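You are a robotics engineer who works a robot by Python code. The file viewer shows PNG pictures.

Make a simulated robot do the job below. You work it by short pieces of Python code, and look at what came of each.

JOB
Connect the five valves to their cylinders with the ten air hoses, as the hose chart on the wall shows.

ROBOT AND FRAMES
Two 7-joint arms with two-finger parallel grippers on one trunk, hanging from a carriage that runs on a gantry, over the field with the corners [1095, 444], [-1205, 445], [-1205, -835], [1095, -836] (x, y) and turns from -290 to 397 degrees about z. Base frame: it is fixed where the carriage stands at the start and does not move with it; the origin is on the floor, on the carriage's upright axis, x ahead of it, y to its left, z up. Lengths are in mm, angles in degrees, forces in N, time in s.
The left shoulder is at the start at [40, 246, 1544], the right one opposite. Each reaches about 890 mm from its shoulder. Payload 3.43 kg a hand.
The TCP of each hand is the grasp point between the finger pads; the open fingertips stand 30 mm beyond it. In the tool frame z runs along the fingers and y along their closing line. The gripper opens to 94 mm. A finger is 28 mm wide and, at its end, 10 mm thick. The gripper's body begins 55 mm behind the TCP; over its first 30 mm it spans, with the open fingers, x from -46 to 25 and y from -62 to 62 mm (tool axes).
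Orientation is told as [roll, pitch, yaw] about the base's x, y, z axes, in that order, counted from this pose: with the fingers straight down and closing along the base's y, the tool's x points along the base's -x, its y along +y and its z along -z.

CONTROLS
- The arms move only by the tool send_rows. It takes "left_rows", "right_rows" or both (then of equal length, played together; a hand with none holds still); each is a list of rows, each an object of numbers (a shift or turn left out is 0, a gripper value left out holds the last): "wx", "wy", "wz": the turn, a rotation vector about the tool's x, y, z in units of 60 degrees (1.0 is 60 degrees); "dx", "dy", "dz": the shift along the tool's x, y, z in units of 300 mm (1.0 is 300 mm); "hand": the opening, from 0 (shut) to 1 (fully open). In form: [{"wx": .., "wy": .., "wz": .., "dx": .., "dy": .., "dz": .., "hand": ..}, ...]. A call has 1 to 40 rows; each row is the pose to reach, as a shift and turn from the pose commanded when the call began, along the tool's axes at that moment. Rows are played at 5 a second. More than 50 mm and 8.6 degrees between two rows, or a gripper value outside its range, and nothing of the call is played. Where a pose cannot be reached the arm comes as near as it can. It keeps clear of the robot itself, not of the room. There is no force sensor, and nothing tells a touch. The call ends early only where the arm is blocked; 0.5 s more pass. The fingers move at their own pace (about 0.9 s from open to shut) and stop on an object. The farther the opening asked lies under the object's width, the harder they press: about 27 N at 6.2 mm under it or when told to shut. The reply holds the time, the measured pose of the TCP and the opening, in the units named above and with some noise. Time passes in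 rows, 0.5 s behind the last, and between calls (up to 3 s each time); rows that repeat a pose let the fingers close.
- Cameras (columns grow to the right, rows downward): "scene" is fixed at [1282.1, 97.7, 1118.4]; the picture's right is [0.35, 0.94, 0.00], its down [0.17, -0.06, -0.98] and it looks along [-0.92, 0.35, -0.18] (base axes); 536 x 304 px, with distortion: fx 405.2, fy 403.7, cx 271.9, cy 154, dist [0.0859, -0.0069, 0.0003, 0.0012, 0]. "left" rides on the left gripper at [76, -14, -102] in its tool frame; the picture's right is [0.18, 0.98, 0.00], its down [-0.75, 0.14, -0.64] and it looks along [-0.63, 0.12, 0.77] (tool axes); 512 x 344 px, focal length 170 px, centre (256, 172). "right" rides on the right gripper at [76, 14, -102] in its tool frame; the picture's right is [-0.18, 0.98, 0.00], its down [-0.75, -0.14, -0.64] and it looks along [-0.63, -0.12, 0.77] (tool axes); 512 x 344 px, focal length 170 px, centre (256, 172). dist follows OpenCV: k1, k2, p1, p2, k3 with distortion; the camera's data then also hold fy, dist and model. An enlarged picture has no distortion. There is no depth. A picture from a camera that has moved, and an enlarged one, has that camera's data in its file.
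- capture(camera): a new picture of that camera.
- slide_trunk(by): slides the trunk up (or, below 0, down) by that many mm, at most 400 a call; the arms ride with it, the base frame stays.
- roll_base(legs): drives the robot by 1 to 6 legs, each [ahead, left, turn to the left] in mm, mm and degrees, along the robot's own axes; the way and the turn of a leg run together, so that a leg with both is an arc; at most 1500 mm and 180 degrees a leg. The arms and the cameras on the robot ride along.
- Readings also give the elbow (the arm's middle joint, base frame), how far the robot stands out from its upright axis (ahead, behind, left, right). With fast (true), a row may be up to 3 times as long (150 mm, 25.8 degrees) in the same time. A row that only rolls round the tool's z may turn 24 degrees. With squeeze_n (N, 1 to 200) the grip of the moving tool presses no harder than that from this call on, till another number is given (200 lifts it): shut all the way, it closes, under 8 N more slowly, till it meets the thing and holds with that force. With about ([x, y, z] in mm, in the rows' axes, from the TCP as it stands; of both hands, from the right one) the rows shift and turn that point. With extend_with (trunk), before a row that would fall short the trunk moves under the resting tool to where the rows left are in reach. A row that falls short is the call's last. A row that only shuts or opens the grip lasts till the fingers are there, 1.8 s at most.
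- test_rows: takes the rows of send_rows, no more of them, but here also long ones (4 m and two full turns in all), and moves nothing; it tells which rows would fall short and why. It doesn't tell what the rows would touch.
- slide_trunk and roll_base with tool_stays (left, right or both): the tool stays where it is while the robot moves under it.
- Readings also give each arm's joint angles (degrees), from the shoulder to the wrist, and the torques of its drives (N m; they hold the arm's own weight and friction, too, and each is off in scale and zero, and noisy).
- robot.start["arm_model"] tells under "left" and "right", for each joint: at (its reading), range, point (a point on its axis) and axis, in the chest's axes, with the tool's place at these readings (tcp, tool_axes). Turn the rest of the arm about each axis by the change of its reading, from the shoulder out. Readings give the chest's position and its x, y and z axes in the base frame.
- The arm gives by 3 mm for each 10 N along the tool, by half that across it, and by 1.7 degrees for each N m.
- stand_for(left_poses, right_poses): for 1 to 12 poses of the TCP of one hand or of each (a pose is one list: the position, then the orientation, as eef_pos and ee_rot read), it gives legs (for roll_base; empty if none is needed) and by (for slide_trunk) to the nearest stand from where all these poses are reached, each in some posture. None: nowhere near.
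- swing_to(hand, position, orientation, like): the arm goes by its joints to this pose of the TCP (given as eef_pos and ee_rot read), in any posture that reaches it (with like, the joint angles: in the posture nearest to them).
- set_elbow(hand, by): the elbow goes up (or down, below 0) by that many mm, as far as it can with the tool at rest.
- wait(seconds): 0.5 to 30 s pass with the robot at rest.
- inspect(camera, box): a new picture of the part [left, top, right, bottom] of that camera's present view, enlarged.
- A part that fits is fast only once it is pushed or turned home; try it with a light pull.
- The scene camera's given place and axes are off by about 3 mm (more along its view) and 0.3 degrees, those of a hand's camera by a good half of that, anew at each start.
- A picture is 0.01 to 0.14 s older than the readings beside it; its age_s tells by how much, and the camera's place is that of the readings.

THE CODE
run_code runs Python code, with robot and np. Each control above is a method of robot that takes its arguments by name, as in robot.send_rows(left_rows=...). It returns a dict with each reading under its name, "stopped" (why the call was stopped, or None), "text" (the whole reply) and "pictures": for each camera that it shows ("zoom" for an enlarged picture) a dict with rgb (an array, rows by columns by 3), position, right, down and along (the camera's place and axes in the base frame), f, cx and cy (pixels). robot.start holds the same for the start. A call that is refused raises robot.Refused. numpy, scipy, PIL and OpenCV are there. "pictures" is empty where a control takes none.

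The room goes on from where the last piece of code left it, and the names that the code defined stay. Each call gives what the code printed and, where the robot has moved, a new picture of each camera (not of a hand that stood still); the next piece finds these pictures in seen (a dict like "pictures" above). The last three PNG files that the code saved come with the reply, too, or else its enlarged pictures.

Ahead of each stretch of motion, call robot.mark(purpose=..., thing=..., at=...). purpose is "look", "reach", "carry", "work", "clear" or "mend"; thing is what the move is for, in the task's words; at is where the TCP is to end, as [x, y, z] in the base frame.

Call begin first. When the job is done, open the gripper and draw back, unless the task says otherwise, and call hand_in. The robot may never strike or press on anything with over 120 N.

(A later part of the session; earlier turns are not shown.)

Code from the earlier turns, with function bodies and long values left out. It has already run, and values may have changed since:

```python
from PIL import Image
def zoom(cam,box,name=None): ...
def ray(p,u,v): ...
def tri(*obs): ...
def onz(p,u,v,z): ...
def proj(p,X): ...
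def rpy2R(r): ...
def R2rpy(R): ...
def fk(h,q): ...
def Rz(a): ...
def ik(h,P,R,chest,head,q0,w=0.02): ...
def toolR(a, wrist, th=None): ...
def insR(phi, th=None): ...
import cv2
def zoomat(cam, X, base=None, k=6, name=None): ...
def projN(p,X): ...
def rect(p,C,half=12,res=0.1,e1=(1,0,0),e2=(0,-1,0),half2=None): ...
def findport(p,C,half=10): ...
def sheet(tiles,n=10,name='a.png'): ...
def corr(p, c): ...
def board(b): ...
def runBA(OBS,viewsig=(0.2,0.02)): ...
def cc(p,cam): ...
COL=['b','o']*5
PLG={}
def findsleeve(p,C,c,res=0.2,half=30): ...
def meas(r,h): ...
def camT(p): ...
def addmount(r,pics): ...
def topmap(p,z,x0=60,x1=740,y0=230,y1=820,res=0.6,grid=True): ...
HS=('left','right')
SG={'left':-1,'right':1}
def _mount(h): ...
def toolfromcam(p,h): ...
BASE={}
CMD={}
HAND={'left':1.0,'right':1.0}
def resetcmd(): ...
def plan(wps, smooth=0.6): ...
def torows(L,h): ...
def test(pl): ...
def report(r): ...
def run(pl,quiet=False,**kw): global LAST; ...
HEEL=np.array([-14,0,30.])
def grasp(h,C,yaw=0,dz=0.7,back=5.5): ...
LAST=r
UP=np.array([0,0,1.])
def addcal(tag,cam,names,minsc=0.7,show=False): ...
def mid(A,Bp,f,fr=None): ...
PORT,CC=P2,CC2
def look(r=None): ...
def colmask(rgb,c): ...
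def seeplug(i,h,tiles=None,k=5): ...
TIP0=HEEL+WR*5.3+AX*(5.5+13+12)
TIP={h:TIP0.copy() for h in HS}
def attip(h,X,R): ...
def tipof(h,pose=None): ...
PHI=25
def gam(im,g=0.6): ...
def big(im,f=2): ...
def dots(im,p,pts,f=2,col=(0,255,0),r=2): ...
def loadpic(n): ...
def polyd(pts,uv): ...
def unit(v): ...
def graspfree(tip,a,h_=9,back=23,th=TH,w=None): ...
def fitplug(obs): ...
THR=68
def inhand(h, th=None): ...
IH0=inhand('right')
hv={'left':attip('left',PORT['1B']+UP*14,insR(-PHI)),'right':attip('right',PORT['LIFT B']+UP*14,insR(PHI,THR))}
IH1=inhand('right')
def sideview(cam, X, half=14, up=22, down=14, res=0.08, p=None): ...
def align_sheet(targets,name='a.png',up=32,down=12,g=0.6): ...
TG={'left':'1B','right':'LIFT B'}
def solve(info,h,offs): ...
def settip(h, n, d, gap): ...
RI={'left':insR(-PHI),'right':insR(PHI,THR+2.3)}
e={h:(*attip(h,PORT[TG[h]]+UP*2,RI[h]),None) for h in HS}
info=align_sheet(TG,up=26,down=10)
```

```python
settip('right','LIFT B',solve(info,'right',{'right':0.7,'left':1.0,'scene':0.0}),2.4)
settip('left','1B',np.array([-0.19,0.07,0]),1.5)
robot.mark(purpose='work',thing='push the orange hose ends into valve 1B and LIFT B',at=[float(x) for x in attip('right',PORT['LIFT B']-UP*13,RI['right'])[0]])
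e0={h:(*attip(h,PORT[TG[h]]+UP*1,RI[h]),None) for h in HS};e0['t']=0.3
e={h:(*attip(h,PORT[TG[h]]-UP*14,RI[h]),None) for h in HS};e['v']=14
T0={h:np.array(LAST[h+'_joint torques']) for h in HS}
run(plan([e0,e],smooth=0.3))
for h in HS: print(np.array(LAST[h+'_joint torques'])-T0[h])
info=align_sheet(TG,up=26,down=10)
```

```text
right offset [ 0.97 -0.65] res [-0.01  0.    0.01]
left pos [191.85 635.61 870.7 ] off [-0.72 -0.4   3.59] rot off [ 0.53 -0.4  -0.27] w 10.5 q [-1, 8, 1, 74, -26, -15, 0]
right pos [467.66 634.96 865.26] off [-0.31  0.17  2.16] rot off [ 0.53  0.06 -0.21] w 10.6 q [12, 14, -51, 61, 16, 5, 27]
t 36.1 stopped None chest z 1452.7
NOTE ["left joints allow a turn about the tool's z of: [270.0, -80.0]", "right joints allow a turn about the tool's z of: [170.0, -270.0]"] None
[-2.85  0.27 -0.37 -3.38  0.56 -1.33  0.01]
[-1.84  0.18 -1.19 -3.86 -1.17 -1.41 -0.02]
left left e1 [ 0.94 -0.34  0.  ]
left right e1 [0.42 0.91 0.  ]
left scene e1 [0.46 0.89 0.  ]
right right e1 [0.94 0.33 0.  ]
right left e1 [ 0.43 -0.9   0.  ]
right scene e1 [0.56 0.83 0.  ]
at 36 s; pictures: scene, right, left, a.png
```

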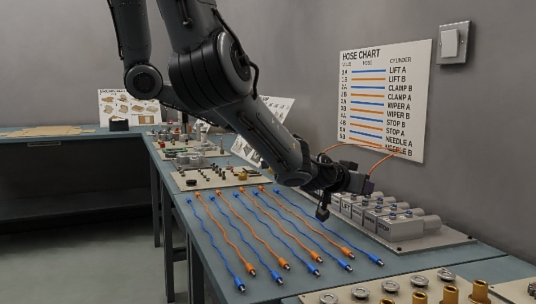

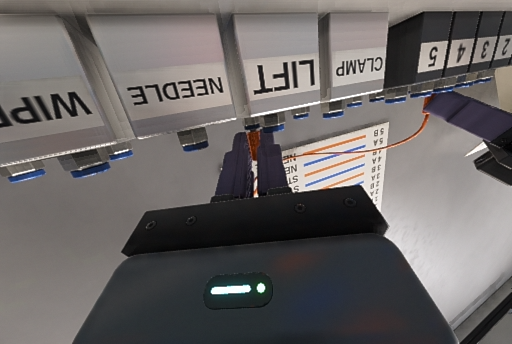

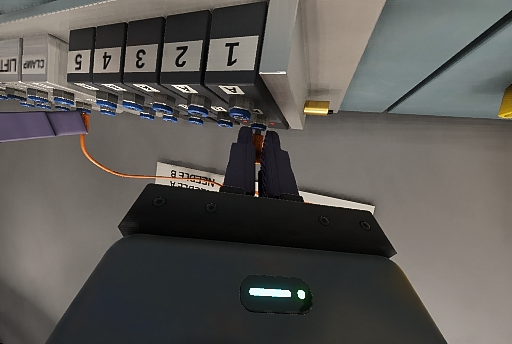

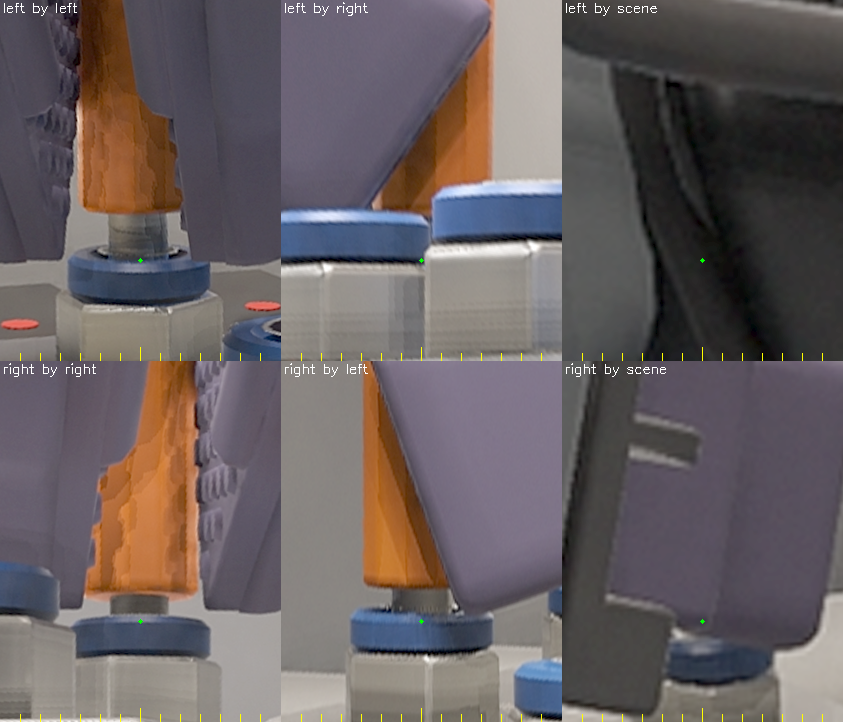

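```python
e={h:(*attip(h,PORT[TG[h]]-UP*19,RI[h]),None) for h in HS};e['v']=10
run(plan([e],smooth=0.3))
for h in HS: print(np.array(LAST[h+'_joint torques'])-T0[h])
info=align_sheet(TG,up=26,down=10)
```

```text
left pos [192.19 636.62 866.2 ] off [-0.37  0.61  4.09] rot off [ 0.74 -0.31 -0.08] w 10.5 q [-1, 8, 0, 72, -26, -14, -1]
right pos [468.85 633.78 864.54] off [ 0.88 -1.    6.44] rot off [ 0.92  0.29 -0.05] w 10.6 q [12, 14, -51, 60, 17, 6, 27]
t 37.0 stopped None chest z 1452.9
NOTE ["left joints allow a turn about the tool's z of: [270.0, -90.0]", "right joints allow a turn about the tool's z of: [170.0, -270.0]"] None
[-4.04 -1.32 -1.22 -4.31  0.28 -1.52  0.  ]
[-5.18  0.77 -2.02 -7.64 -2.02 -2.9  -0.02]
left left e1 [ 0.94 -0.34  0.  ]
left right e1 [0.43 0.91 0.  ]
left scene e1 [0.46 0.89 0.  ]
right right e1 [0.94 0.33 0.  ]
right left e1 [ 0.43 -0.9   0.  ]
right scene e1 [0.56 0.83 0.  ]
at 37 s; pictures: scene, left, a.png
```

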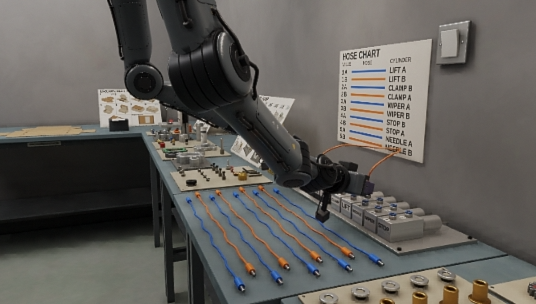

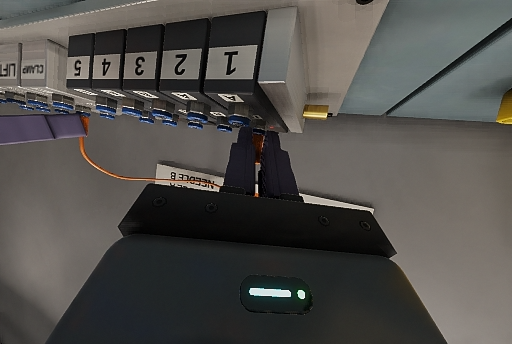

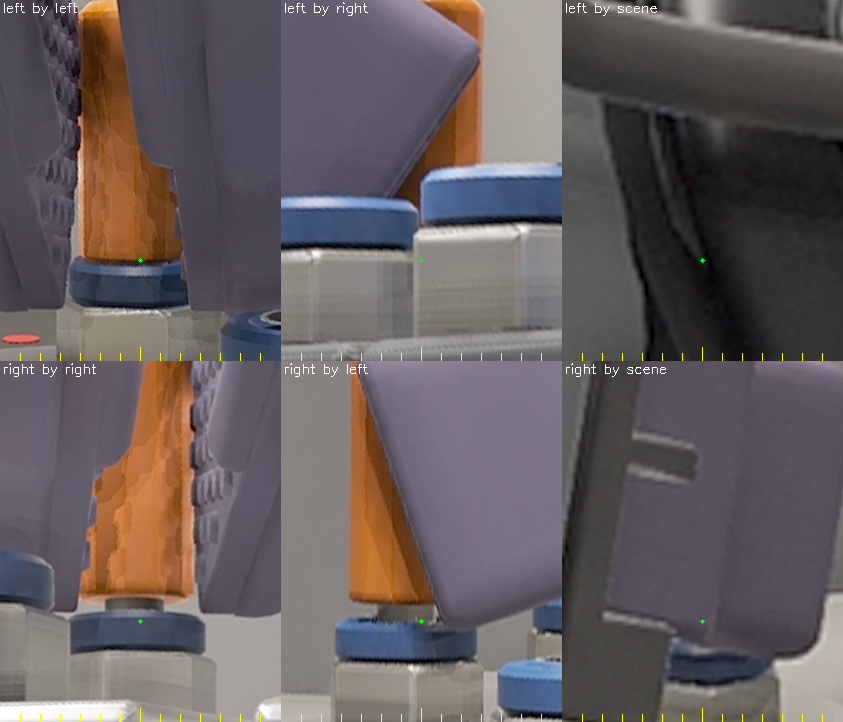

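```python
def hold(pl,h,g=None,n=1):
    for k in pl:
        for _ in range(n):
            P,R,g0=pl[k][-1];pl[k].append((P,R,g/94 if (g is not None and (h is None or k==h)) else g0))
    return pl
robot.mark(purpose='mend',thing='seat the orange hose end in LIFT B',at=[float(x) for x in attip('right',PORT['LIFT B']-UP*13,RI['right'])[0]])
pl=plan([{'right':(*attip('right',PORT['LIFT B']-UP*11,RI['right']),None),'left':(*attip('left',PORT['1B']-UP*20.5,RI['left']),None),'v':25}],smooth=0.2);hold(pl,'right',18)
run(pl,quiet=True)
print(np.array(LAST['left_joint torques'])-T0['left'])
fw=unit([RI['right'][0,2],RI['right'][1,2],0])
pl=plan([{'right':(*attip('right',PORT['LIFT B']-UP*6+fw*2,RI['right']),18),'v':25}],smooth=0.2);hold(pl,'right',0)
run(pl,quiet=True);T1=np.array(LAST['right_joint torques']);print(LAST['right_width'])
run(plan([{'right':(*attip('right',PORT['LIFT B']-UP*15+fw*2,RI['right']),None),'v':14}],smooth=0.3))
print(np.array(LAST['right_joint torques'])-T1,np.array(LAST['right_joint torques'])-T0['right'])
info=align_sheet(TG,up=26,down=10)
```

```text
NOTE ["left joints allow a turn about the tool's z of: [270.0, -90.0]", "right joints allow a turn about the tool's z of: [170.0, -270.0]"] None
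[-4.22  0.63 -0.32 -5.75  0.95 -2.13  0.02]
NOTE ["right joints allow a turn about the tool's z of: [160.0, -270.0]"] None
10.5
left pos [191.82 636.15 866.23] off [-0.75  0.14  5.63] rot off [ 0.98 -0.49 -0.3 ] w 10.5 q [-1, 8, 0, 72, -26, -14, -1]
right pos [467.82 637.69 867.86] off [0.7  1.09 5.76] rot off [ 0.57  0.41 -0.11] w 10.4 q [12, 14, -51, 61, 16, 5, 27]
t 40.8 stopped None chest z 1452.9
NOTE ["right joints allow a turn about the tool's z of: [170.0, -270.0]"] None
[-5.42  0.99 -1.6  -6.13 -1.75 -2.57  0.03] [-5.04  0.46 -1.99 -6.92 -1.91 -2.48  0.02]
left left e1 [ 0.94 -0.34  0.  ]
left right e1 [0.42 0.91 0.  ]
left scene e1 [0.46 0.89 0.  ]
right right e1 [0.94 0.33 0.  ]
right left e1 [ 0.43 -0.9   0.  ]
right scene e1 [0.56 0.83 0.  ]
at 41 s; pictures: scene, right, a.png
```

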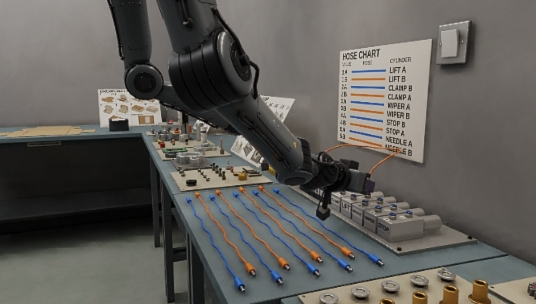

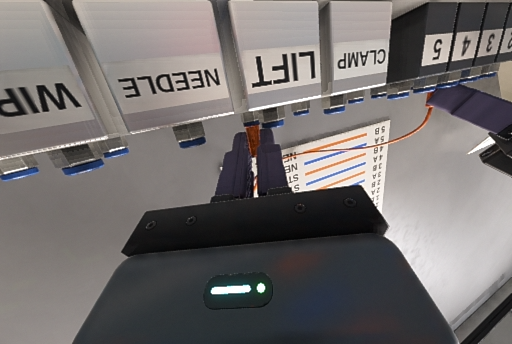

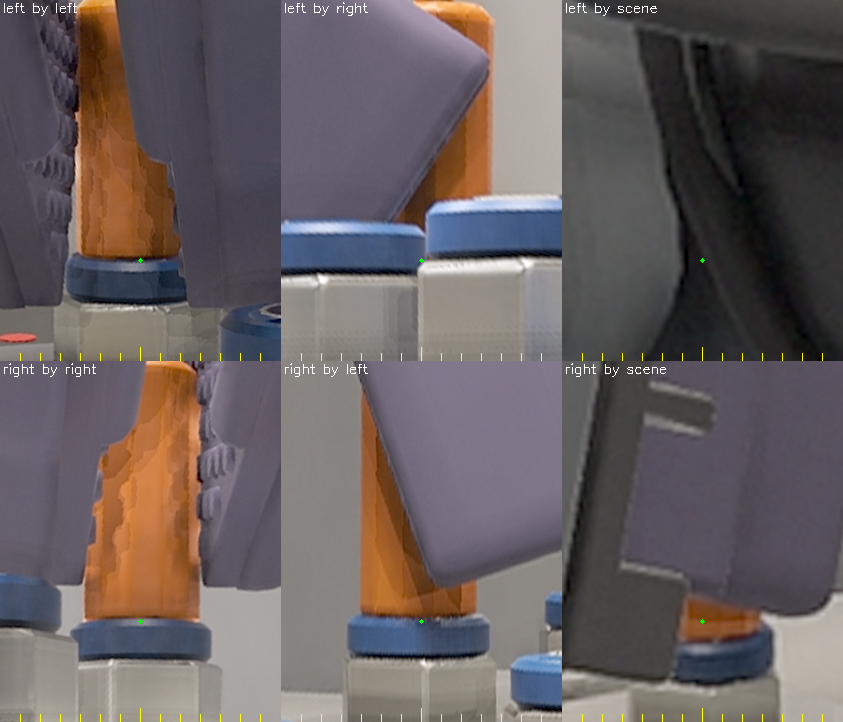

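```python
robot.mark(purpose='work',thing='light pull on the orange hose ends',at=[float(x) for x in attip('right',PORT['LIFT B']-UP*4,RI['right'])[0]])
run(plan([{'right':(*attip('right',PORT['LIFT B']-UP*4+fw*2,RI['right']),None),'left':(*attip('left',PORT['1B']-UP*10,RI['left']),None),'v':25}],smooth=0.3))
for h in HS: print(np.array(LAST[h+'_joint torques'])-T0[h])
info=align_sheet(TG,up=26,down=10)
```

```text
left pos [192.73 636.82 868.05] off [ 0.16  0.81 -3.05] rot off [-0.31  0.05 -0.07] w 10.5 q [-1, 8, 0, 73, -26, -16, 0]
right pos [467.28 637.33 870.12] off [ 0.16  0.73 -2.98] rot off [-0.61 -0.11 -0.11] w 10.4 q [12, 14, -51, 63, 15, 3, 27]
t 42.1 stopped None chest z 1452.3
NOTE ["left joints allow a turn about the tool's z of: [270.0, -80.0]", "right joints allow a turn about the tool's z of: [160.0, -270.0]"] None
[ 2.73 -0.81  0.23  2.87 -0.14  1.15  0.01]
[ 2.74 -0.32  0.75  2.83  0.67  1.28 -0.02]
left left e1 [ 0.94 -0.33  0.  ]
left right e1 [0.42 0.91 0.  ]
left scene e1 [0.46 0.89 0.  ]
right right e1 [0.95 0.32 0.  ]
right left e1 [ 0.43 -0.9   0.  ]
right scene e1 [0.56 0.83 0.  ]
at 42 s; pictures: scene, a.png
```

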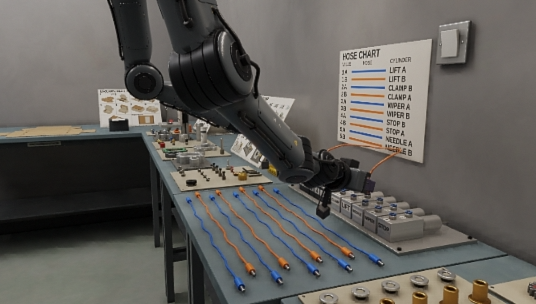

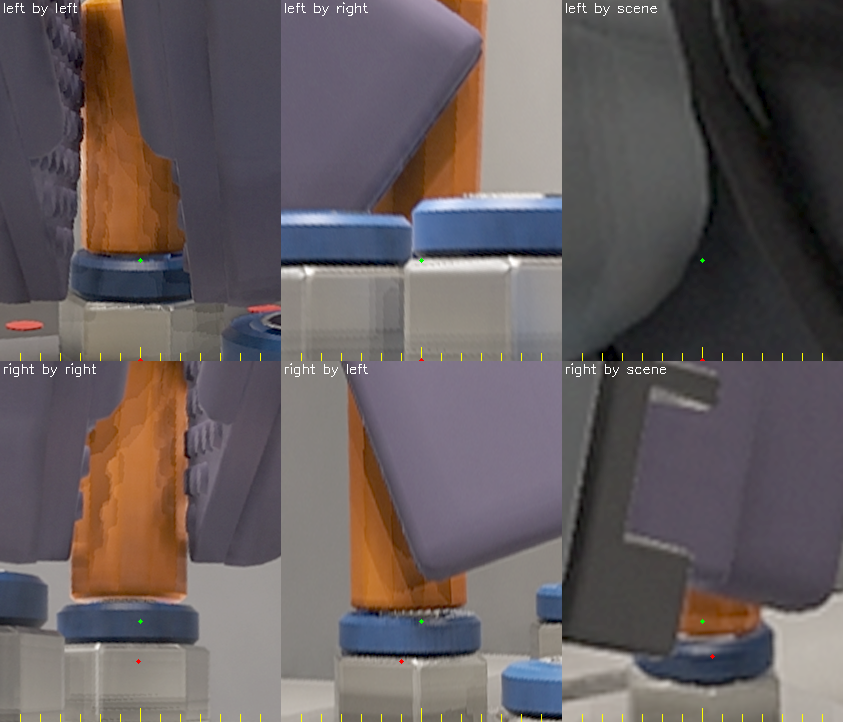

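```python
def run(pl,quiet=False,**kw):
    global LAST
    r=robot.send_rows(**{h+'_rows':torows(pl[h],h) for h in pl},**kw);LAST=r
    for h in pl: CMD[h]=pl[h][-1][:2];HAND[h]=pl[h][-1][2]
    look(r)
    if not quiet: report(r)
    extra=[l for l in r['text'].split('\n') if l.split(':')[0] not in robot.start and 'joints allow' not in l]
    if extra or r['stopped']: print('NOTE',extra,r['stopped'])
    return r
def release(thing,dz=0.0,op=19,back=55):
    tgt={h:(CMD[h][0]+UP*dz-CMD[h][1][:,2]*back,CMD[h][1],op) for h in HS};tgt['v']=110
    robot.mark(purpose='clear',thing=thing,at=[float(x) for x in tgt['right'][0]])
    p1={h:[(CMD[h][0]+UP*dz,CMD[h][1],HAND[h])] if dz else [] for h in HS}
    for h in HS: p1[h].append((CMD[h][0]+UP*dz,CMD[h][1],op/94))
    sv=dict(CMD),dict(HAND)
    for h in HS: CMD[h]=p1[h][-1][:2];HAND[h]=op/94
    p2=plan([tgt],smooth=0.4)
    CMD.update(sv[0]);HAND.update(sv[1])
    return run({h:p1[h]+p2[h] for h in HS})
release('orange air hose on 1B and LIFT B',dz=-3)
def scene_sleeve(i,h):
    C=PLG[i,h];p=cc(zoomat('scene',C,BASE['scene']),'scene');X,ang,vis,ar=findsleeve(p,C,COL[i]);return X,ar
zoom('scene',[280,120,460,260],'a.png')
info=align_sheet(TG,'b.png',up=30,down=10)
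for i in (7,8):
    for h in HS: print(i,h,scene_sleeve(i,h))
```

```text
left pos [173.06 594.93 899.38] off [-0.46 -0.25 -0.28] rot off [-0.11 -0.04  0.01] w 18.7 q [-10, 10, 3, 87, -29, -19, 4]
right pos [489.58 589.59 886.33] off [ 0.58 -0.07 -2.32] rot off [ 0.02 -0.18 -0.11] w 18.5 q [5, 22, -52, 76, 19, 0, 27]
t 44.2 stopped None chest z 1452.8
left left e1 [ 0.94 -0.35  0.  ]
left right e1 [0.5  0.87 0.  ]
left scene e1 [0.46 0.89 0.  ]
right right e1 [0.93 0.36 0.  ]
right left e1 [ 0.5  -0.87  0.  ]
right scene e1 [0.56 0.83 0.  ]
7 left (array([131.75, 494.23, 786.5 ]), 783.96)
7 right (array([633.83, 494.85, 786.5 ]), 586.0)
8 left (array([175.1 , 527.38, 786.5 ]), 737.3600000000001)
8 right (array([677.54, 527.97, 786.5 ]), 586.32)
at 44 s; pictures: scene, right, left, a.png, b.png
```

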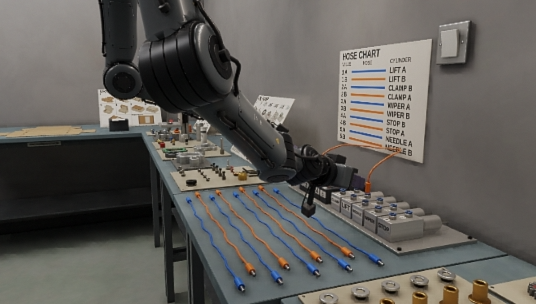

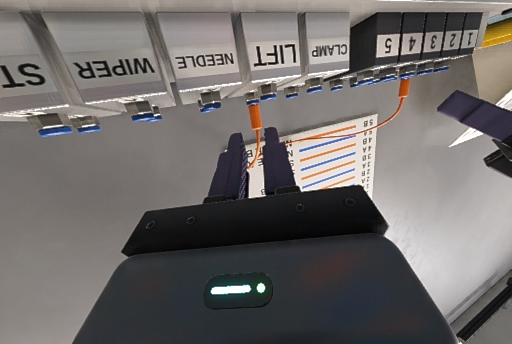

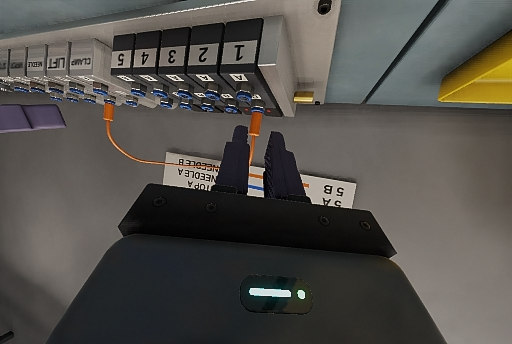

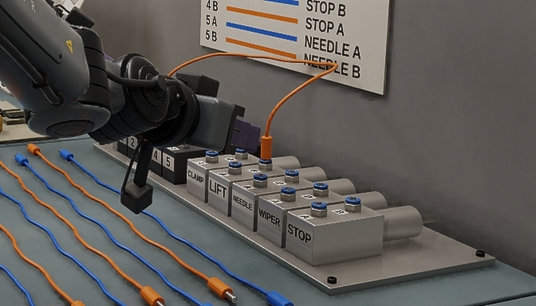

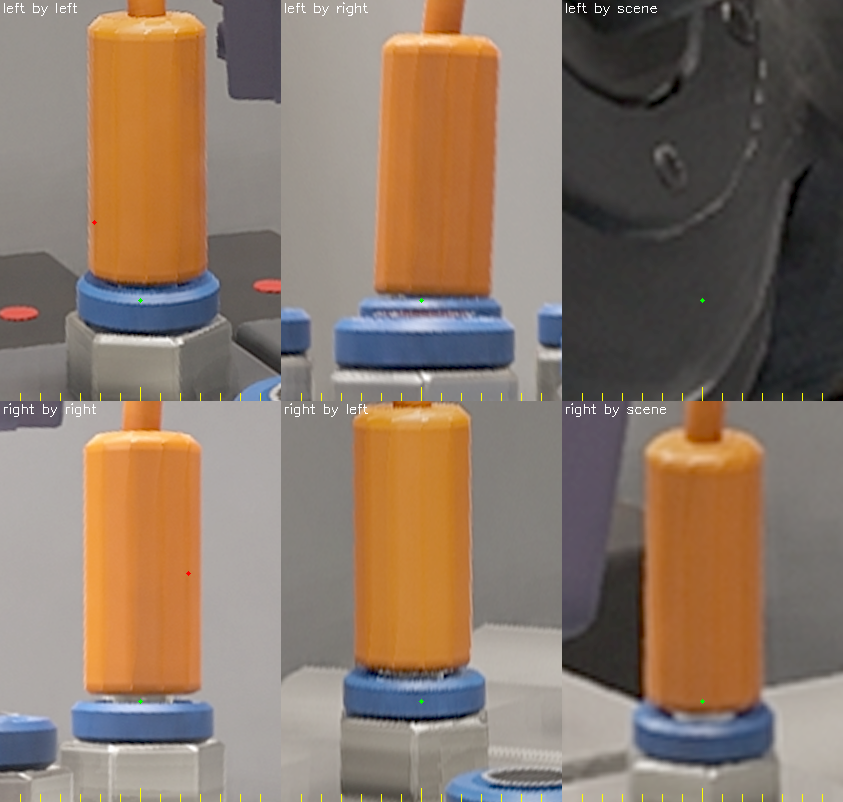

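```python
TH=62;HB=22.3
th=np.radians(TH);AX=np.array([np.sin(th),0,np.cos(th)]);WR=np.array([np.cos(th),0,-np.sin(th)])
TIP0=HEEL+WR*5.9+AX*(HB+12.7)
def grasp(h,C,yaw=0,zheel=779.7):
    a=Rz(yaw)@np.array([SG[h],0,0.]);R=toolR(a,[0,0,1],TH)
    heel=np.array([C[0],C[1],zheel])-a*(HB-13)
    return heel-R@HEEL,R
PLG[7,'left']=np.array([125.8,495.2,786]);PLG[7,'right']=np.array([635.7,496.2,786])
def reach(i,thing,op=28,yaws=(0,0),go=True):
    g={h:grasp(h,PLG[i,h],y) for h,y in zip(HS,yaws)}
    ab={h:(g[h][0]+UP*45,g[h][1],op) for h in HS}
    e={h:(*g[h],op) for h in HS};e['v']=85
    m={h:(mid(CMD[h],ab[h],0.5)[0]+UP*15,mid(CMD[h],ab[h],0.5)[1],op) for h in HS}
    pl=plan([m,ab,e],smooth=0.5);hold(pl,None);hold(pl,None,0)
    r=test(pl)
    if 'every row' not in r['text'] or not go: return pl
    robot.mark(purpose='reach',thing=thing,at=[float(x) for x in g['right'][0]])
    run(pl)
    for h in HS: TIP[h]=TIP0.copy()
    IH.clear();IH.append([inhand(h) for h in HS])
IH=[]
def ihsheet(name='a.png'):
    Image.fromarray(np.vstack([np.hstack([gam(p['rgb'],0.8) for p in row]) for row in IH])).save(name)
reach(7,'orange air hose for valve 3B');ihsheet()
zoomat('scene',PLG[7,'right']+UP*10,BASE['scene'],name='b.png');
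```

```text
test: 22 rows every row is in reach
left pos [137.27 494.38 813.49] off [ 0.45 -0.82  0.73] rot off [0.03 0.02 0.05] w 10.7 q [16, 22, -43, 70, -46, -83, -8]
right pos [624.89 495.33 813.53] off [ 0.21 -0.87  0.77] rot off [-0.05 -0.13  0.06] w 10.6 q [28, 16, -56, 59, -65, -77, 17]
t 49.4 stopped None chest z 1452.3
at 49 s; pictures: scene, right, left, a.png, b.png
```

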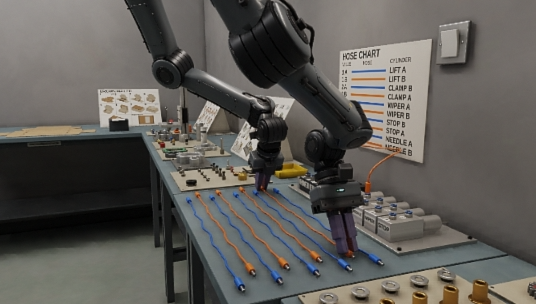

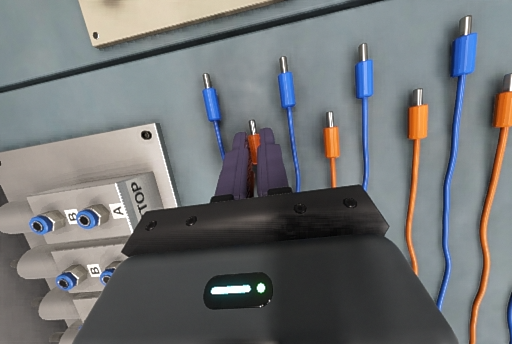

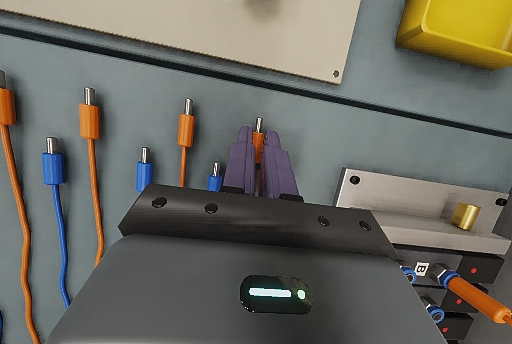

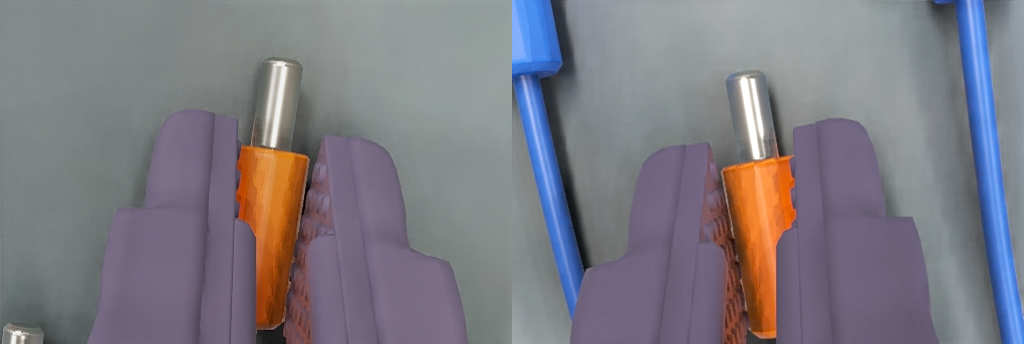

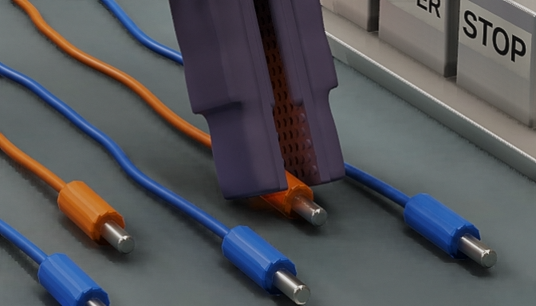

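```python
for h in HS:
    for i in (8,6,5,4,3,2,1):
        u,v=projN(BASE[h],PLG[i,h])
        if 5<u<507 and 5<v<339:
            X,ang,ar,p=seeplug(i,h)
            if X is not None: print(h,i,X,'in cmd frame',X-(toolfromcam(BASE[h],h)[0]-CMD[h][0]),round(ar))
TG={'left':'3B','right':'WIPER B'};RI={'left':insR(-PHI),'right':insR(PHI)}
robot.mark(purpose='carry',thing='orange air hose to valve 3B and cylinder WIPER B',at=[float(x) for x in attip('right',PORT[TG['right']]+UP*6,RI['right'])[0]])
lift={h:(CMD[h][0]+np.array([-SG[h]*7,0,35]),CMD[h][1],None) for h in HS};lift['v']=80
top={h:(*attip(h,PORT[TG[h]]*[1,0,0]+[0,600,990],RI[h]),None) for h in HS};top['w']=34
m={h:(*mid(lift[h],top[h],0.5,0.55),None) for h in HS};m['w']=34
for h in HS: m[h][0][1]-=20
pl=plan([lift,m,top]);r=test(pl)
if 'every row' in r['text']:
    run(pl);IH.append([inhand(h) for h in HS]);ihsheet()
```

```text
left 6 [165.61 462.06 786.5 ] in cmd frame [165.19 462.54 784.92] 152
left 5 [122.79 433.56 786.5 ] in cmd frame [122.38 434.04 784.92] 319
left 4 [166.23 401.3  786.5 ] in cmd frame [165.82 401.79 784.92] 276
left 3 [128.4  358.98 786.5 ] in cmd frame [127.98 359.46 784.92] 395
left 2 [172.   330.13 786.5 ] in cmd frame [171.58 330.61 784.92] 426
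right 8 [677.73 528.61 786.5 ] in cmd frame [678.03 529.32 785.44] 338
right 6 [677.78 463.08 786.5 ] in cmd frame [678.08 463.8  785.44] 323
right 5 [628.8  430.38 786.5 ] in cmd frame [629.1  431.09 785.44] 323
right 4 [674.57 401.99 786.5 ] in cmd frame [674.87 402.7  785.44] 361
right 3 [634.5  362.35 786.5 ] in cmd frame [634.8  363.06 785.44] 388
right 2 [677.82 331.85 786.5 ] in cmd frame [678.12 332.56 785.44] 430
test: 21 rows every row is in reach
left pos [ 259.87  576.08 1025.53] off [-0.35  0.7  -1.2 ] rot off [0.02 0.05 0.08] w 10.7 q [-17, 6, -4, 112, -22, -30, 6]
right pos [ 569.1   576.65 1026.01] off [-0.03  1.26 -0.71] rot off [ 0.03 -0.02 -0.04] w 10.6 q [-13, 24, -16, 112, -13, -26, 21]
t 54.1 stopped None chest z 1452.5
at 54 s; pictures: scene, right, left, a.png
```

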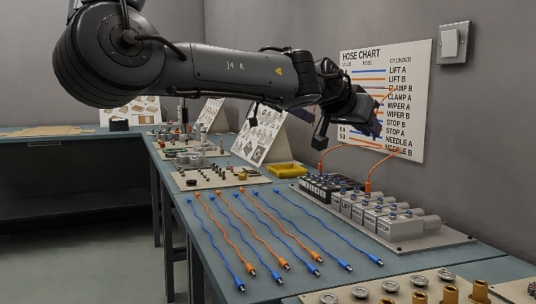

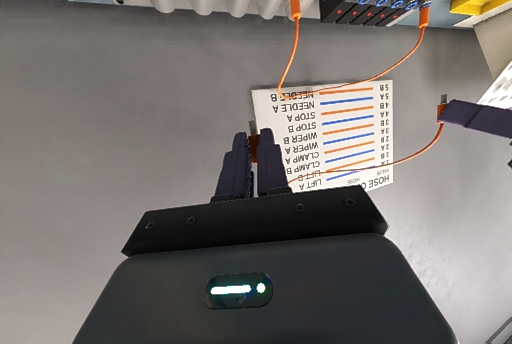

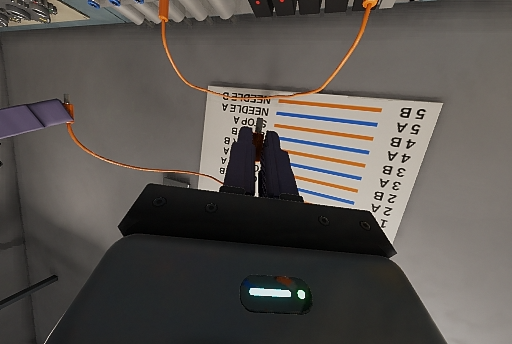

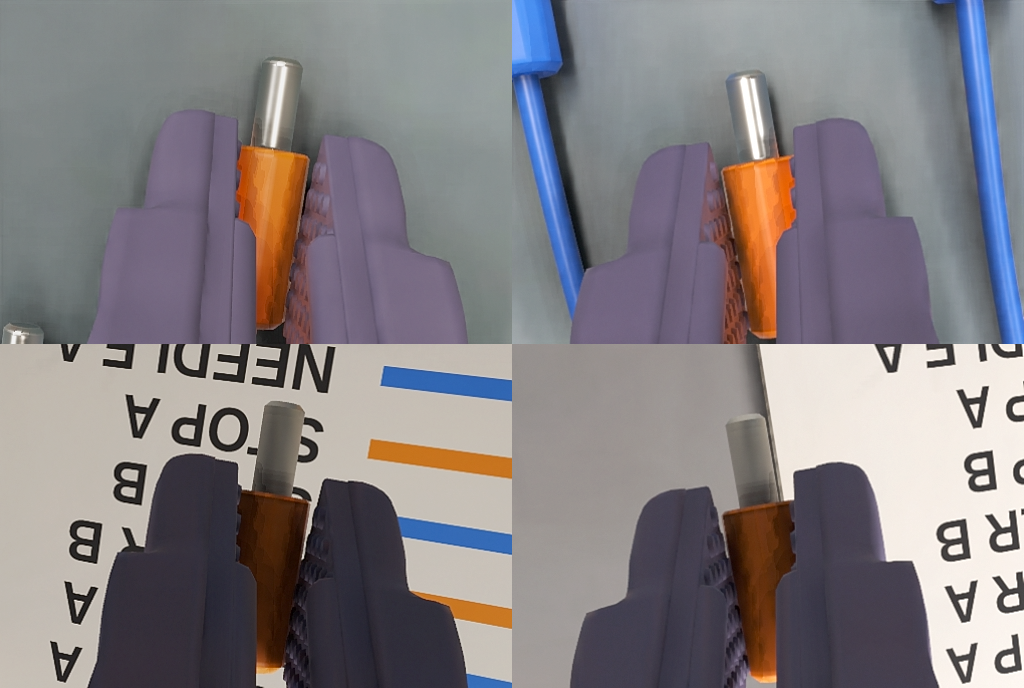

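```python
e={h:(*attip(h,PORT[TG[h]]+UP*5,RI[h]),None) for h in HS};e['v']=55
m2={h:(*attip(h,PORT[TG[h]]+UP*30,RI[h]),None) for h in HS};m2['v']=150
pl=plan([m2,e]);r=test(pl)
def align_sheet(targets,name='a.png',up=26,down=10,g=0.6):
    tiles=[];info={}
    for h,n in targets.items():
        for cam in (h,'right' if h=='left' else 'left','scene'):
            X=PORT[n];im,e1,p=sideview(cam,X,up=up,down=down,res=0.1);im=gam(im,g).copy();info[h,cam]=(e1,p,im.copy())
            cx,cy=140,int(up/0.1)
            cv2.circle(im,(cx,cy),2,(0,255,0),-1)
            cv2.putText(im,f'{h} by {cam}',(2,12),0,0.45,(255,255,255));tiles.append(im)
    sheet(tiles,3,name);return info
if 'every row' in r['text']:
    run(pl);info=align_sheet(TG)
```

```text
test: 10 rows every row is in reach
left pos [260.53 635.28 881.09] off [ 0.31  0.14 -2.1 ] rot off [0.   0.05 0.06] w 10.7 q [-3, 4, -6, 75, -18, -10, -3]
right pos [569.64 635.17 881.53] off [ 0.51 -0.12 -1.73] rot off [ 0.05 -0.09 -0.12] w 10.6 q [1, 16, -21, 74, -10, -6, 13]
t 56.7 stopped None chest z 1452.9
at 57 s; pictures: scene, right, left, a.png
```

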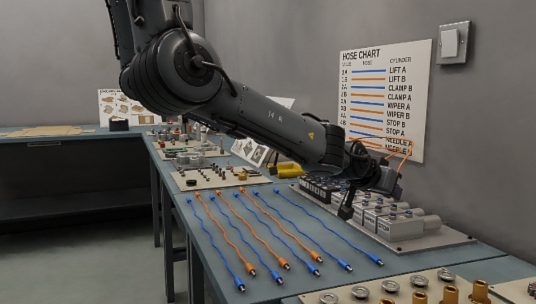

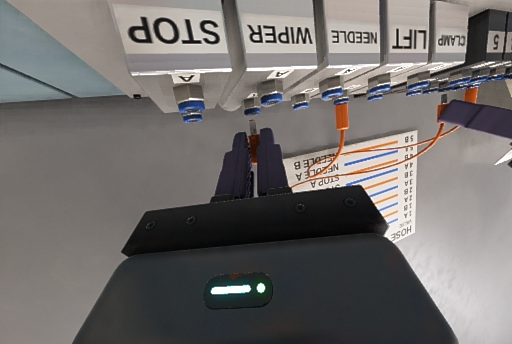

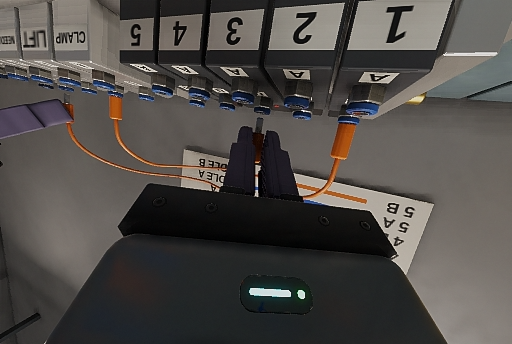

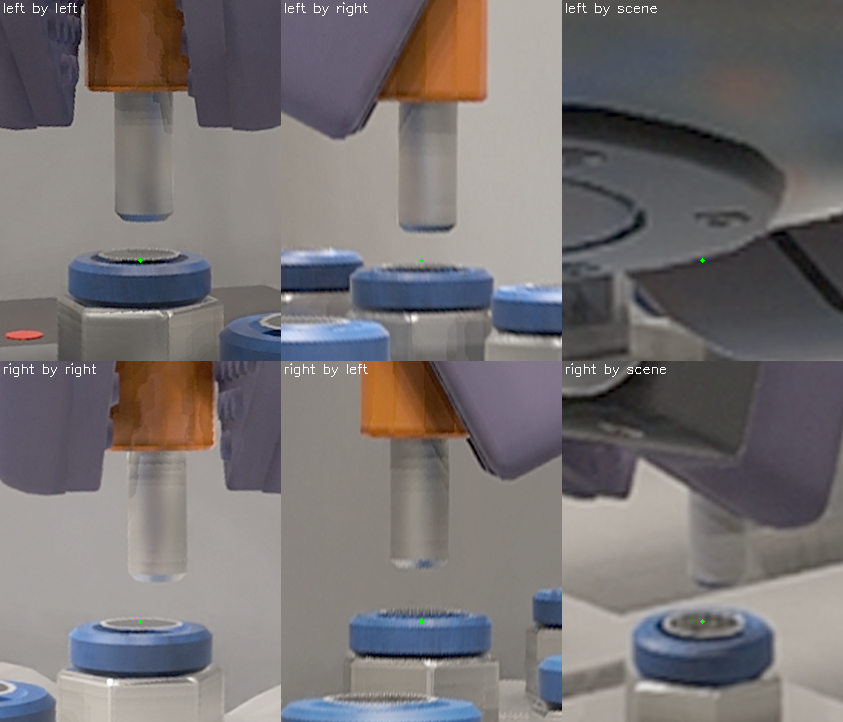

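```python
def insert(thing,offs,gaps,depth=20.3):
    global T0,info
    for h in HS:
        d=solve(info,h,offs[h]) if isinstance(offs[h],dict) else np.r_[offs[h],0];settip(h,TG[h],d,gaps[h])
        print(h,'TIP-TIP0',TIP[h]-TIP0,'a',(TIP[h]-TIP0)@AX,'w',(TIP[h]-TIP0)@WR)
    robot.mark(purpose='work',thing=thing,at=[float(x) for x in attip('right',PORT[TG['right']]-UP*13,RI['right'])[0]])
    e0={h:(*attip(h,PORT[TG[h]]+UP*2,RI[h]),None) for h in HS};e0['t']=0.35
    e1={h:(*attip(h,PORT[TG[h]]-UP*3,RI[h]),None) for h in HS};e1['v']=12
    e={h:(*attip(h,PORT[TG[h]]-UP*depth,RI[h]),None) for h in HS};e['v']=22
    T0={h:np.array(LAST[h+'_joint torques']) for h in HS}
    run(plan([e0,e1,e],smooth=0.3))
    for h in HS: print(h,'dtorque',np.array(LAST[h+'_joint torques'])-T0[h])
    info=align_sheet(TG)
insert('push the orange hose ends into valve 3B and WIPER B',{'left':{'left':0.45,'right':0.5},'right':{'right':1.65,'left':-0.15,'scene':1.6}},{'left':3.5,'right':4.4})
```

```text
left offset [0.58 0.29] res [0. 0.]
left TIP-TIP0 [ 1.08 -0.4   1.16] a 1.5000000000001954 w -0.5120803938463293
right offset [1.49 0.82] res [ 0.03 -0.02 -0.04]
right TIP-TIP0 [ 0.48 -1.7   0.38] a 0.5999999999999712 w -0.11589339523337171
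left pos [259.48 634.29 864.2 ] off [-0.17 -0.56  4.81] rot off [ 0.76 -0.22  0.07] w 10.7 q [-1, 4, -6, 70, -18, -5, -4]
right pos [568.68 634.26 864.59] off [ 1.03 -0.21  6.02] rot off [ 0.82  0.29 -0.04] w 10.6 q [2, 15, -22, 69, -10, -1, 12]
t 58.9 stopped None chest z 1455.0
left dtorque [-3.7   1.23 -0.48 -6.09  0.4  -2.2  -0.03]
right dtorque [-4.08  0.35 -1.49 -6.23 -0.28 -2.05 -0.05]
at 59 s; pictures: scene, right, left, a.png
```

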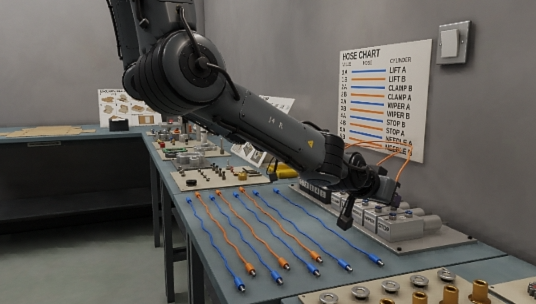

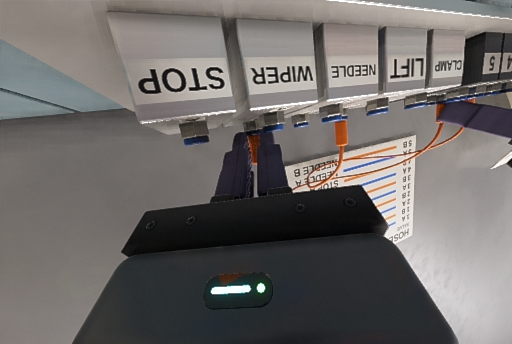

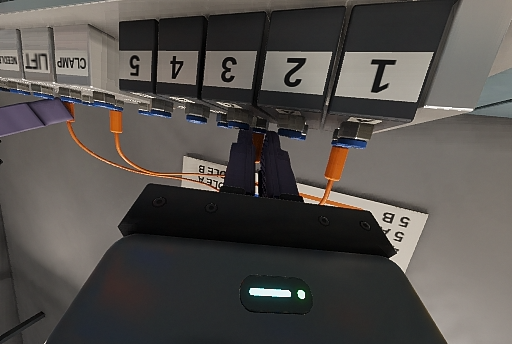

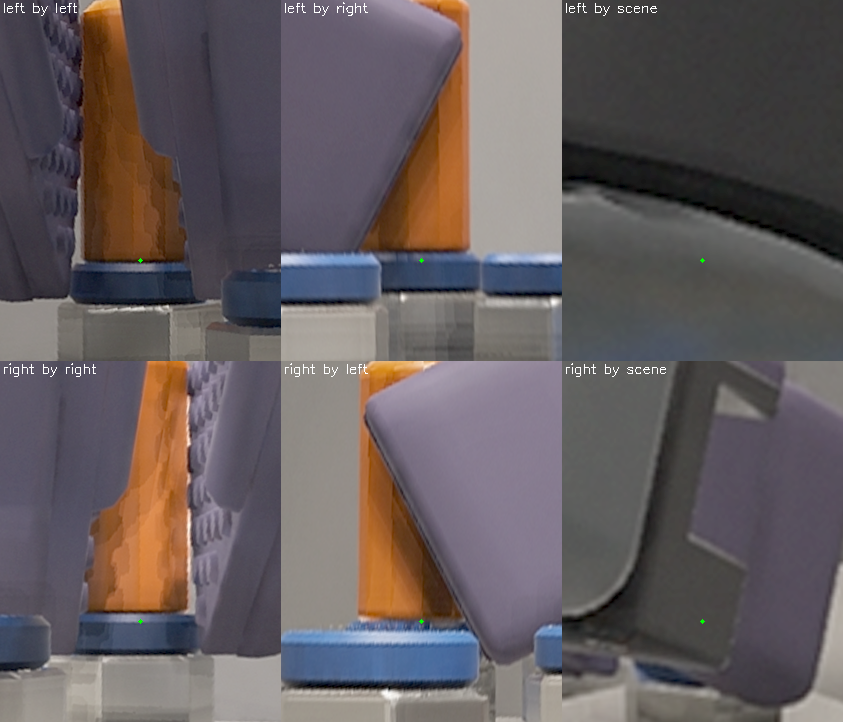

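```python
release('orange air hose on 3B and WIPER B',dz=6.5)
def gapsheet(pairs,name='a.png',n=6):
    tiles=[]
    for nm,cam in pairs:
        im,e1,p=sideview(cam,PORT[nm],half=10,up=8,down=7,res=0.08);im=gam(im,0.6).copy();cv2.putText(im,f'{nm} by {cam}',(2,12),0,0.45,(255,255,255));tiles.append(im)
    sheet(tiles,n,name)
gapsheet([('1B','left'),('3B','left'),('LIFT B','left'),('LIFT B','right'),('WIPER B','right'),('WIPER B','scene')],n=3)
```

```text
left pos [238.26 591.05 892.34] off [-0.86  0.21  0.63] rot off [ 0.13  0.   -0.1 ] w 18.6 q [-11, 6, -4, 84, -20, -10, -1]
right pos [589.06 590.29 890.5 ] off [ 0.9  -0.17 -0.39] rot off [-0.04 -0.15 -0.04] w 18.6 q [-7, 20, -20, 84, -10, -6, 14]
t 61.1 stopped None chest z 1454.7
at 61 s; pictures: scene, right, left, a.png
```

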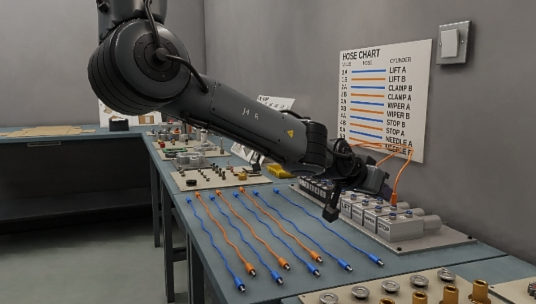

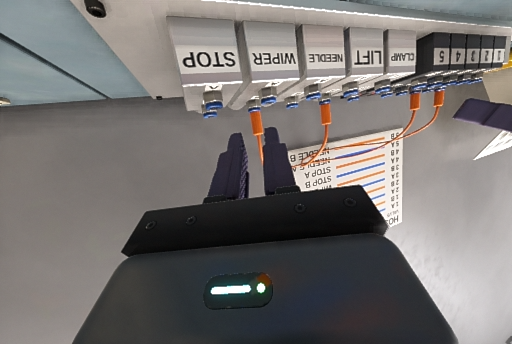

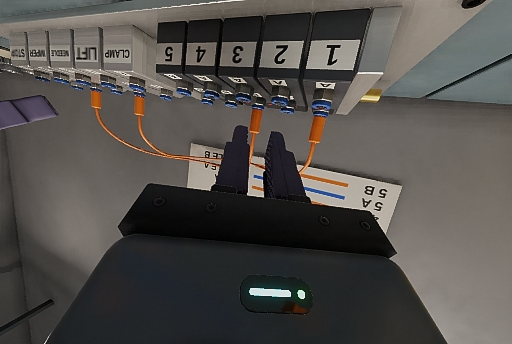

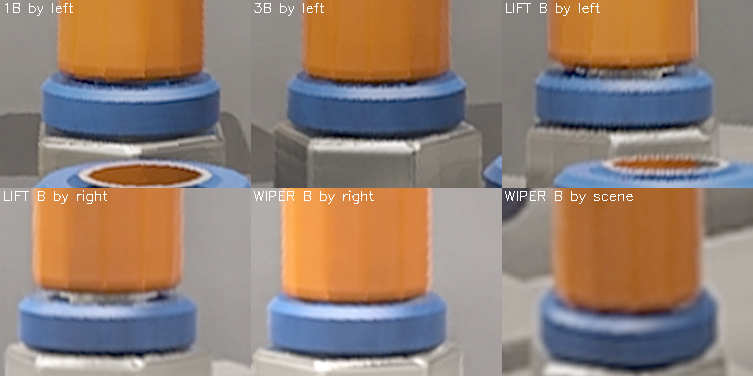

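```python
BIAS={'left':np.array([0,-0.35,0])+AX*1.5-WR*0.3,'right':np.array([0,-1.2,0])+AX*1.3}
def carry(thing,gap=5,ztop=960,ytop=570,go=True):
    global info
    for h in HS: TIP[h]=TIP0+BIAS[h]
    lift={h:(CMD[h][0]+np.array([-SG[h]*7,0,35]),CMD[h][1],None) for h in HS};lift['v']=85
    e={h:(*attip(h,PORT[TG[h]]+UP*gap,RI[h]),None) for h in HS};e['v']=55
    m2={h:(*attip(h,PORT[TG[h]]+UP*32+np.array([0,-3,0]),RI[h]),None) for h in HS};m2['v']=150
    top={h:(*attip(h,PORT[TG[h]]*[1,0,0]+[0,ytop,ztop],RI[h]),None) for h in HS};top['w']=36
    m={h:(*mid(lift[h],top[h],0.5,0.55),None) for h in HS};m['w']=36
    for h in HS: m[h][0][1]-=15;m[h][0][2]+=10
    pl=plan([lift,m,top,m2,e]);r=test(pl)
    if 'every row' not in r['text'] or not go: return pl
    robot.mark(purpose='carry',thing=thing,at=[float(x) for x in e['right'][0]])
    run(pl);IH.append([inhand(h) for h in HS]);ihsheet('b.png');info=align_sheet(TG)
PLG[5,'left']=np.array([122.4,433.8,786]);PLG[5,'right']=np.array([629.3,431.5,786])
for h in HS: print(scene_sleeve(5,h))
reach(5,'orange air hose for valve 5B');ihsheet()
```

```text
(array([125.95, 433.3 , 786.  ]), 742.5200000000001)
(array([629.22, 429.25, 786.  ]), 564.6800000000001)
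test: 21 rows every row is in reach
left pos [132.49 434.98 814.07] off [-0.94  1.18  1.31] rot off [-0.02  0.11 -0.05] w 10.6 q [7, 26, -42, 81, -41, -86, -10]
right pos [618.9  431.74 813.06] off [0.62 0.24 0.29] rot off [ 0.03 -0.02  0.01] w 10.4 q [13, 20, -47, 75, -57, -88, 8]
t 66.0 stopped None chest z 1454.7
at 66 s; pictures: scene, right, left, a.png
```

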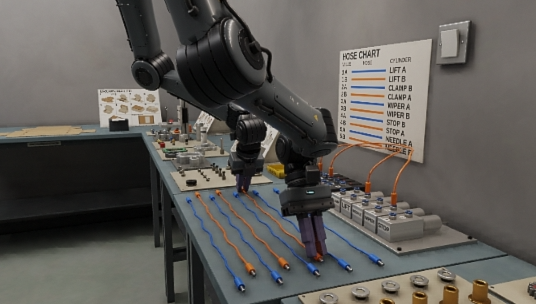

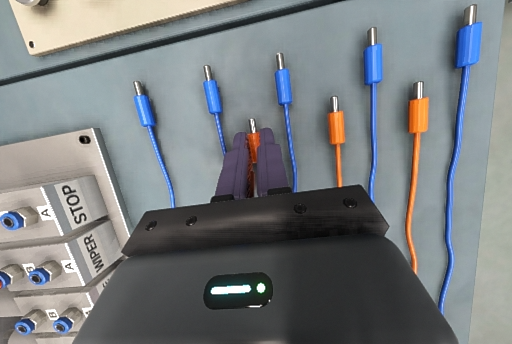

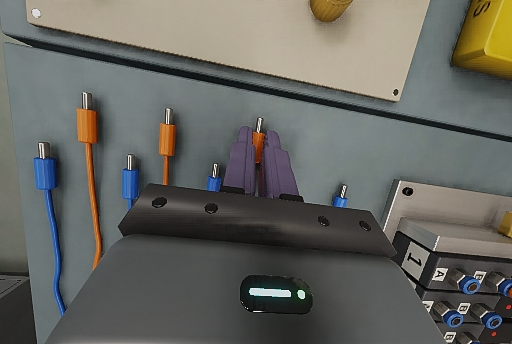

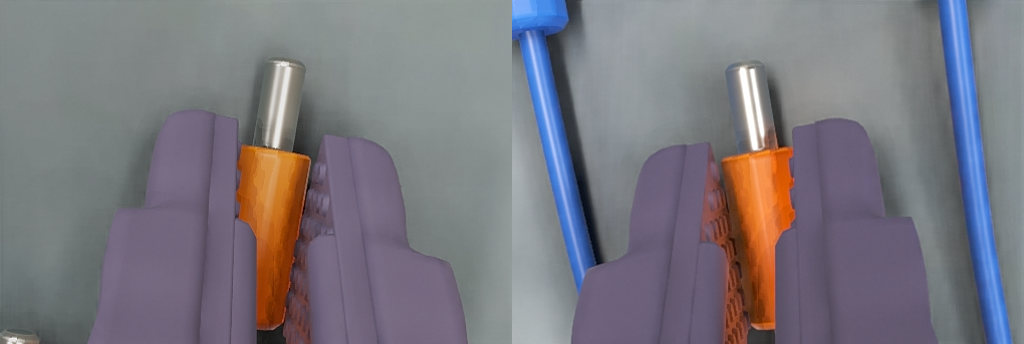

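```python
def survey(ids):
    for h in HS:
        for i in ids:
            u,v=projN(BASE[h],PLG[i,h])
            if 5<u<507 and 5<v<339:
                X,ang,ar,p=seeplug(i,h)
                if X is not None: print(h,i,X[:2],'cmd',(X-(toolfromcam(BASE[h],h)[0]-CMD[h][0]))[:2],round(ang,1),round(ar))
survey((8,6,4,3,2,1,0))
TG={'left':'5B','right':'NEEDLE B'}
carry('orange air hose to valve 5B and cylinder NEEDLE B')
```

```text
left 8 [163.71 528.39] cmd [164.17 527.1 ] 84.2 133
left 4 [161.9  401.91] cmd [162.37 400.63] -11.2 141
left 3 [128.4  359.19] cmd [128.87 357.9 ] -0.2 331
left 2 [172.3  330.34] cmd [172.76 329.05] -1.9 365
left 1 [127.45 297.47] cmd [127.92 296.18] -0.7 395
left 0 [172.16 264.25] cmd [172.63 262.96] -3.9 437
right 8 [678.25 529.11] cmd [677.39 527.6 ] 1.8 396
right 6 [678.28 463.71] cmd [677.42 462.2 ] 0.5 334
right 4 [675.07 402.88] cmd [674.21 401.36] -0.3 328
right 3 [635.16 363.35] cmd [634.29 361.83] 0.4 325
right 2 [678.4  332.91] cmd [677.54 331.39] -0.9 371
right 1 [634.26 300.08] cmd [633.39 298.56] 0.4 386
right 0 [678.35 267.46] cmd [677.48 265.95] -2.8 437
test: 27 rows every row is in reach
left pos [328.14 635.29 883.6 ] off [ 0.36  0.23 -1.08] rot off [-0.17 -0.06  0.03] w 10.5 q [-1, 3, -18, 74, -7, -10, 1]
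right pos [517.94 634.65 882.81] off [-0.11 -0.1  -1.75] rot off [ 0.   -0.25  0.17] w 10.6 q [3, 15, -31, 74, -2, -8, 16]
t 71.8 stopped None chest z 1454.9
at 72 s; pictures: scene, right, left, b.png, a.png
```

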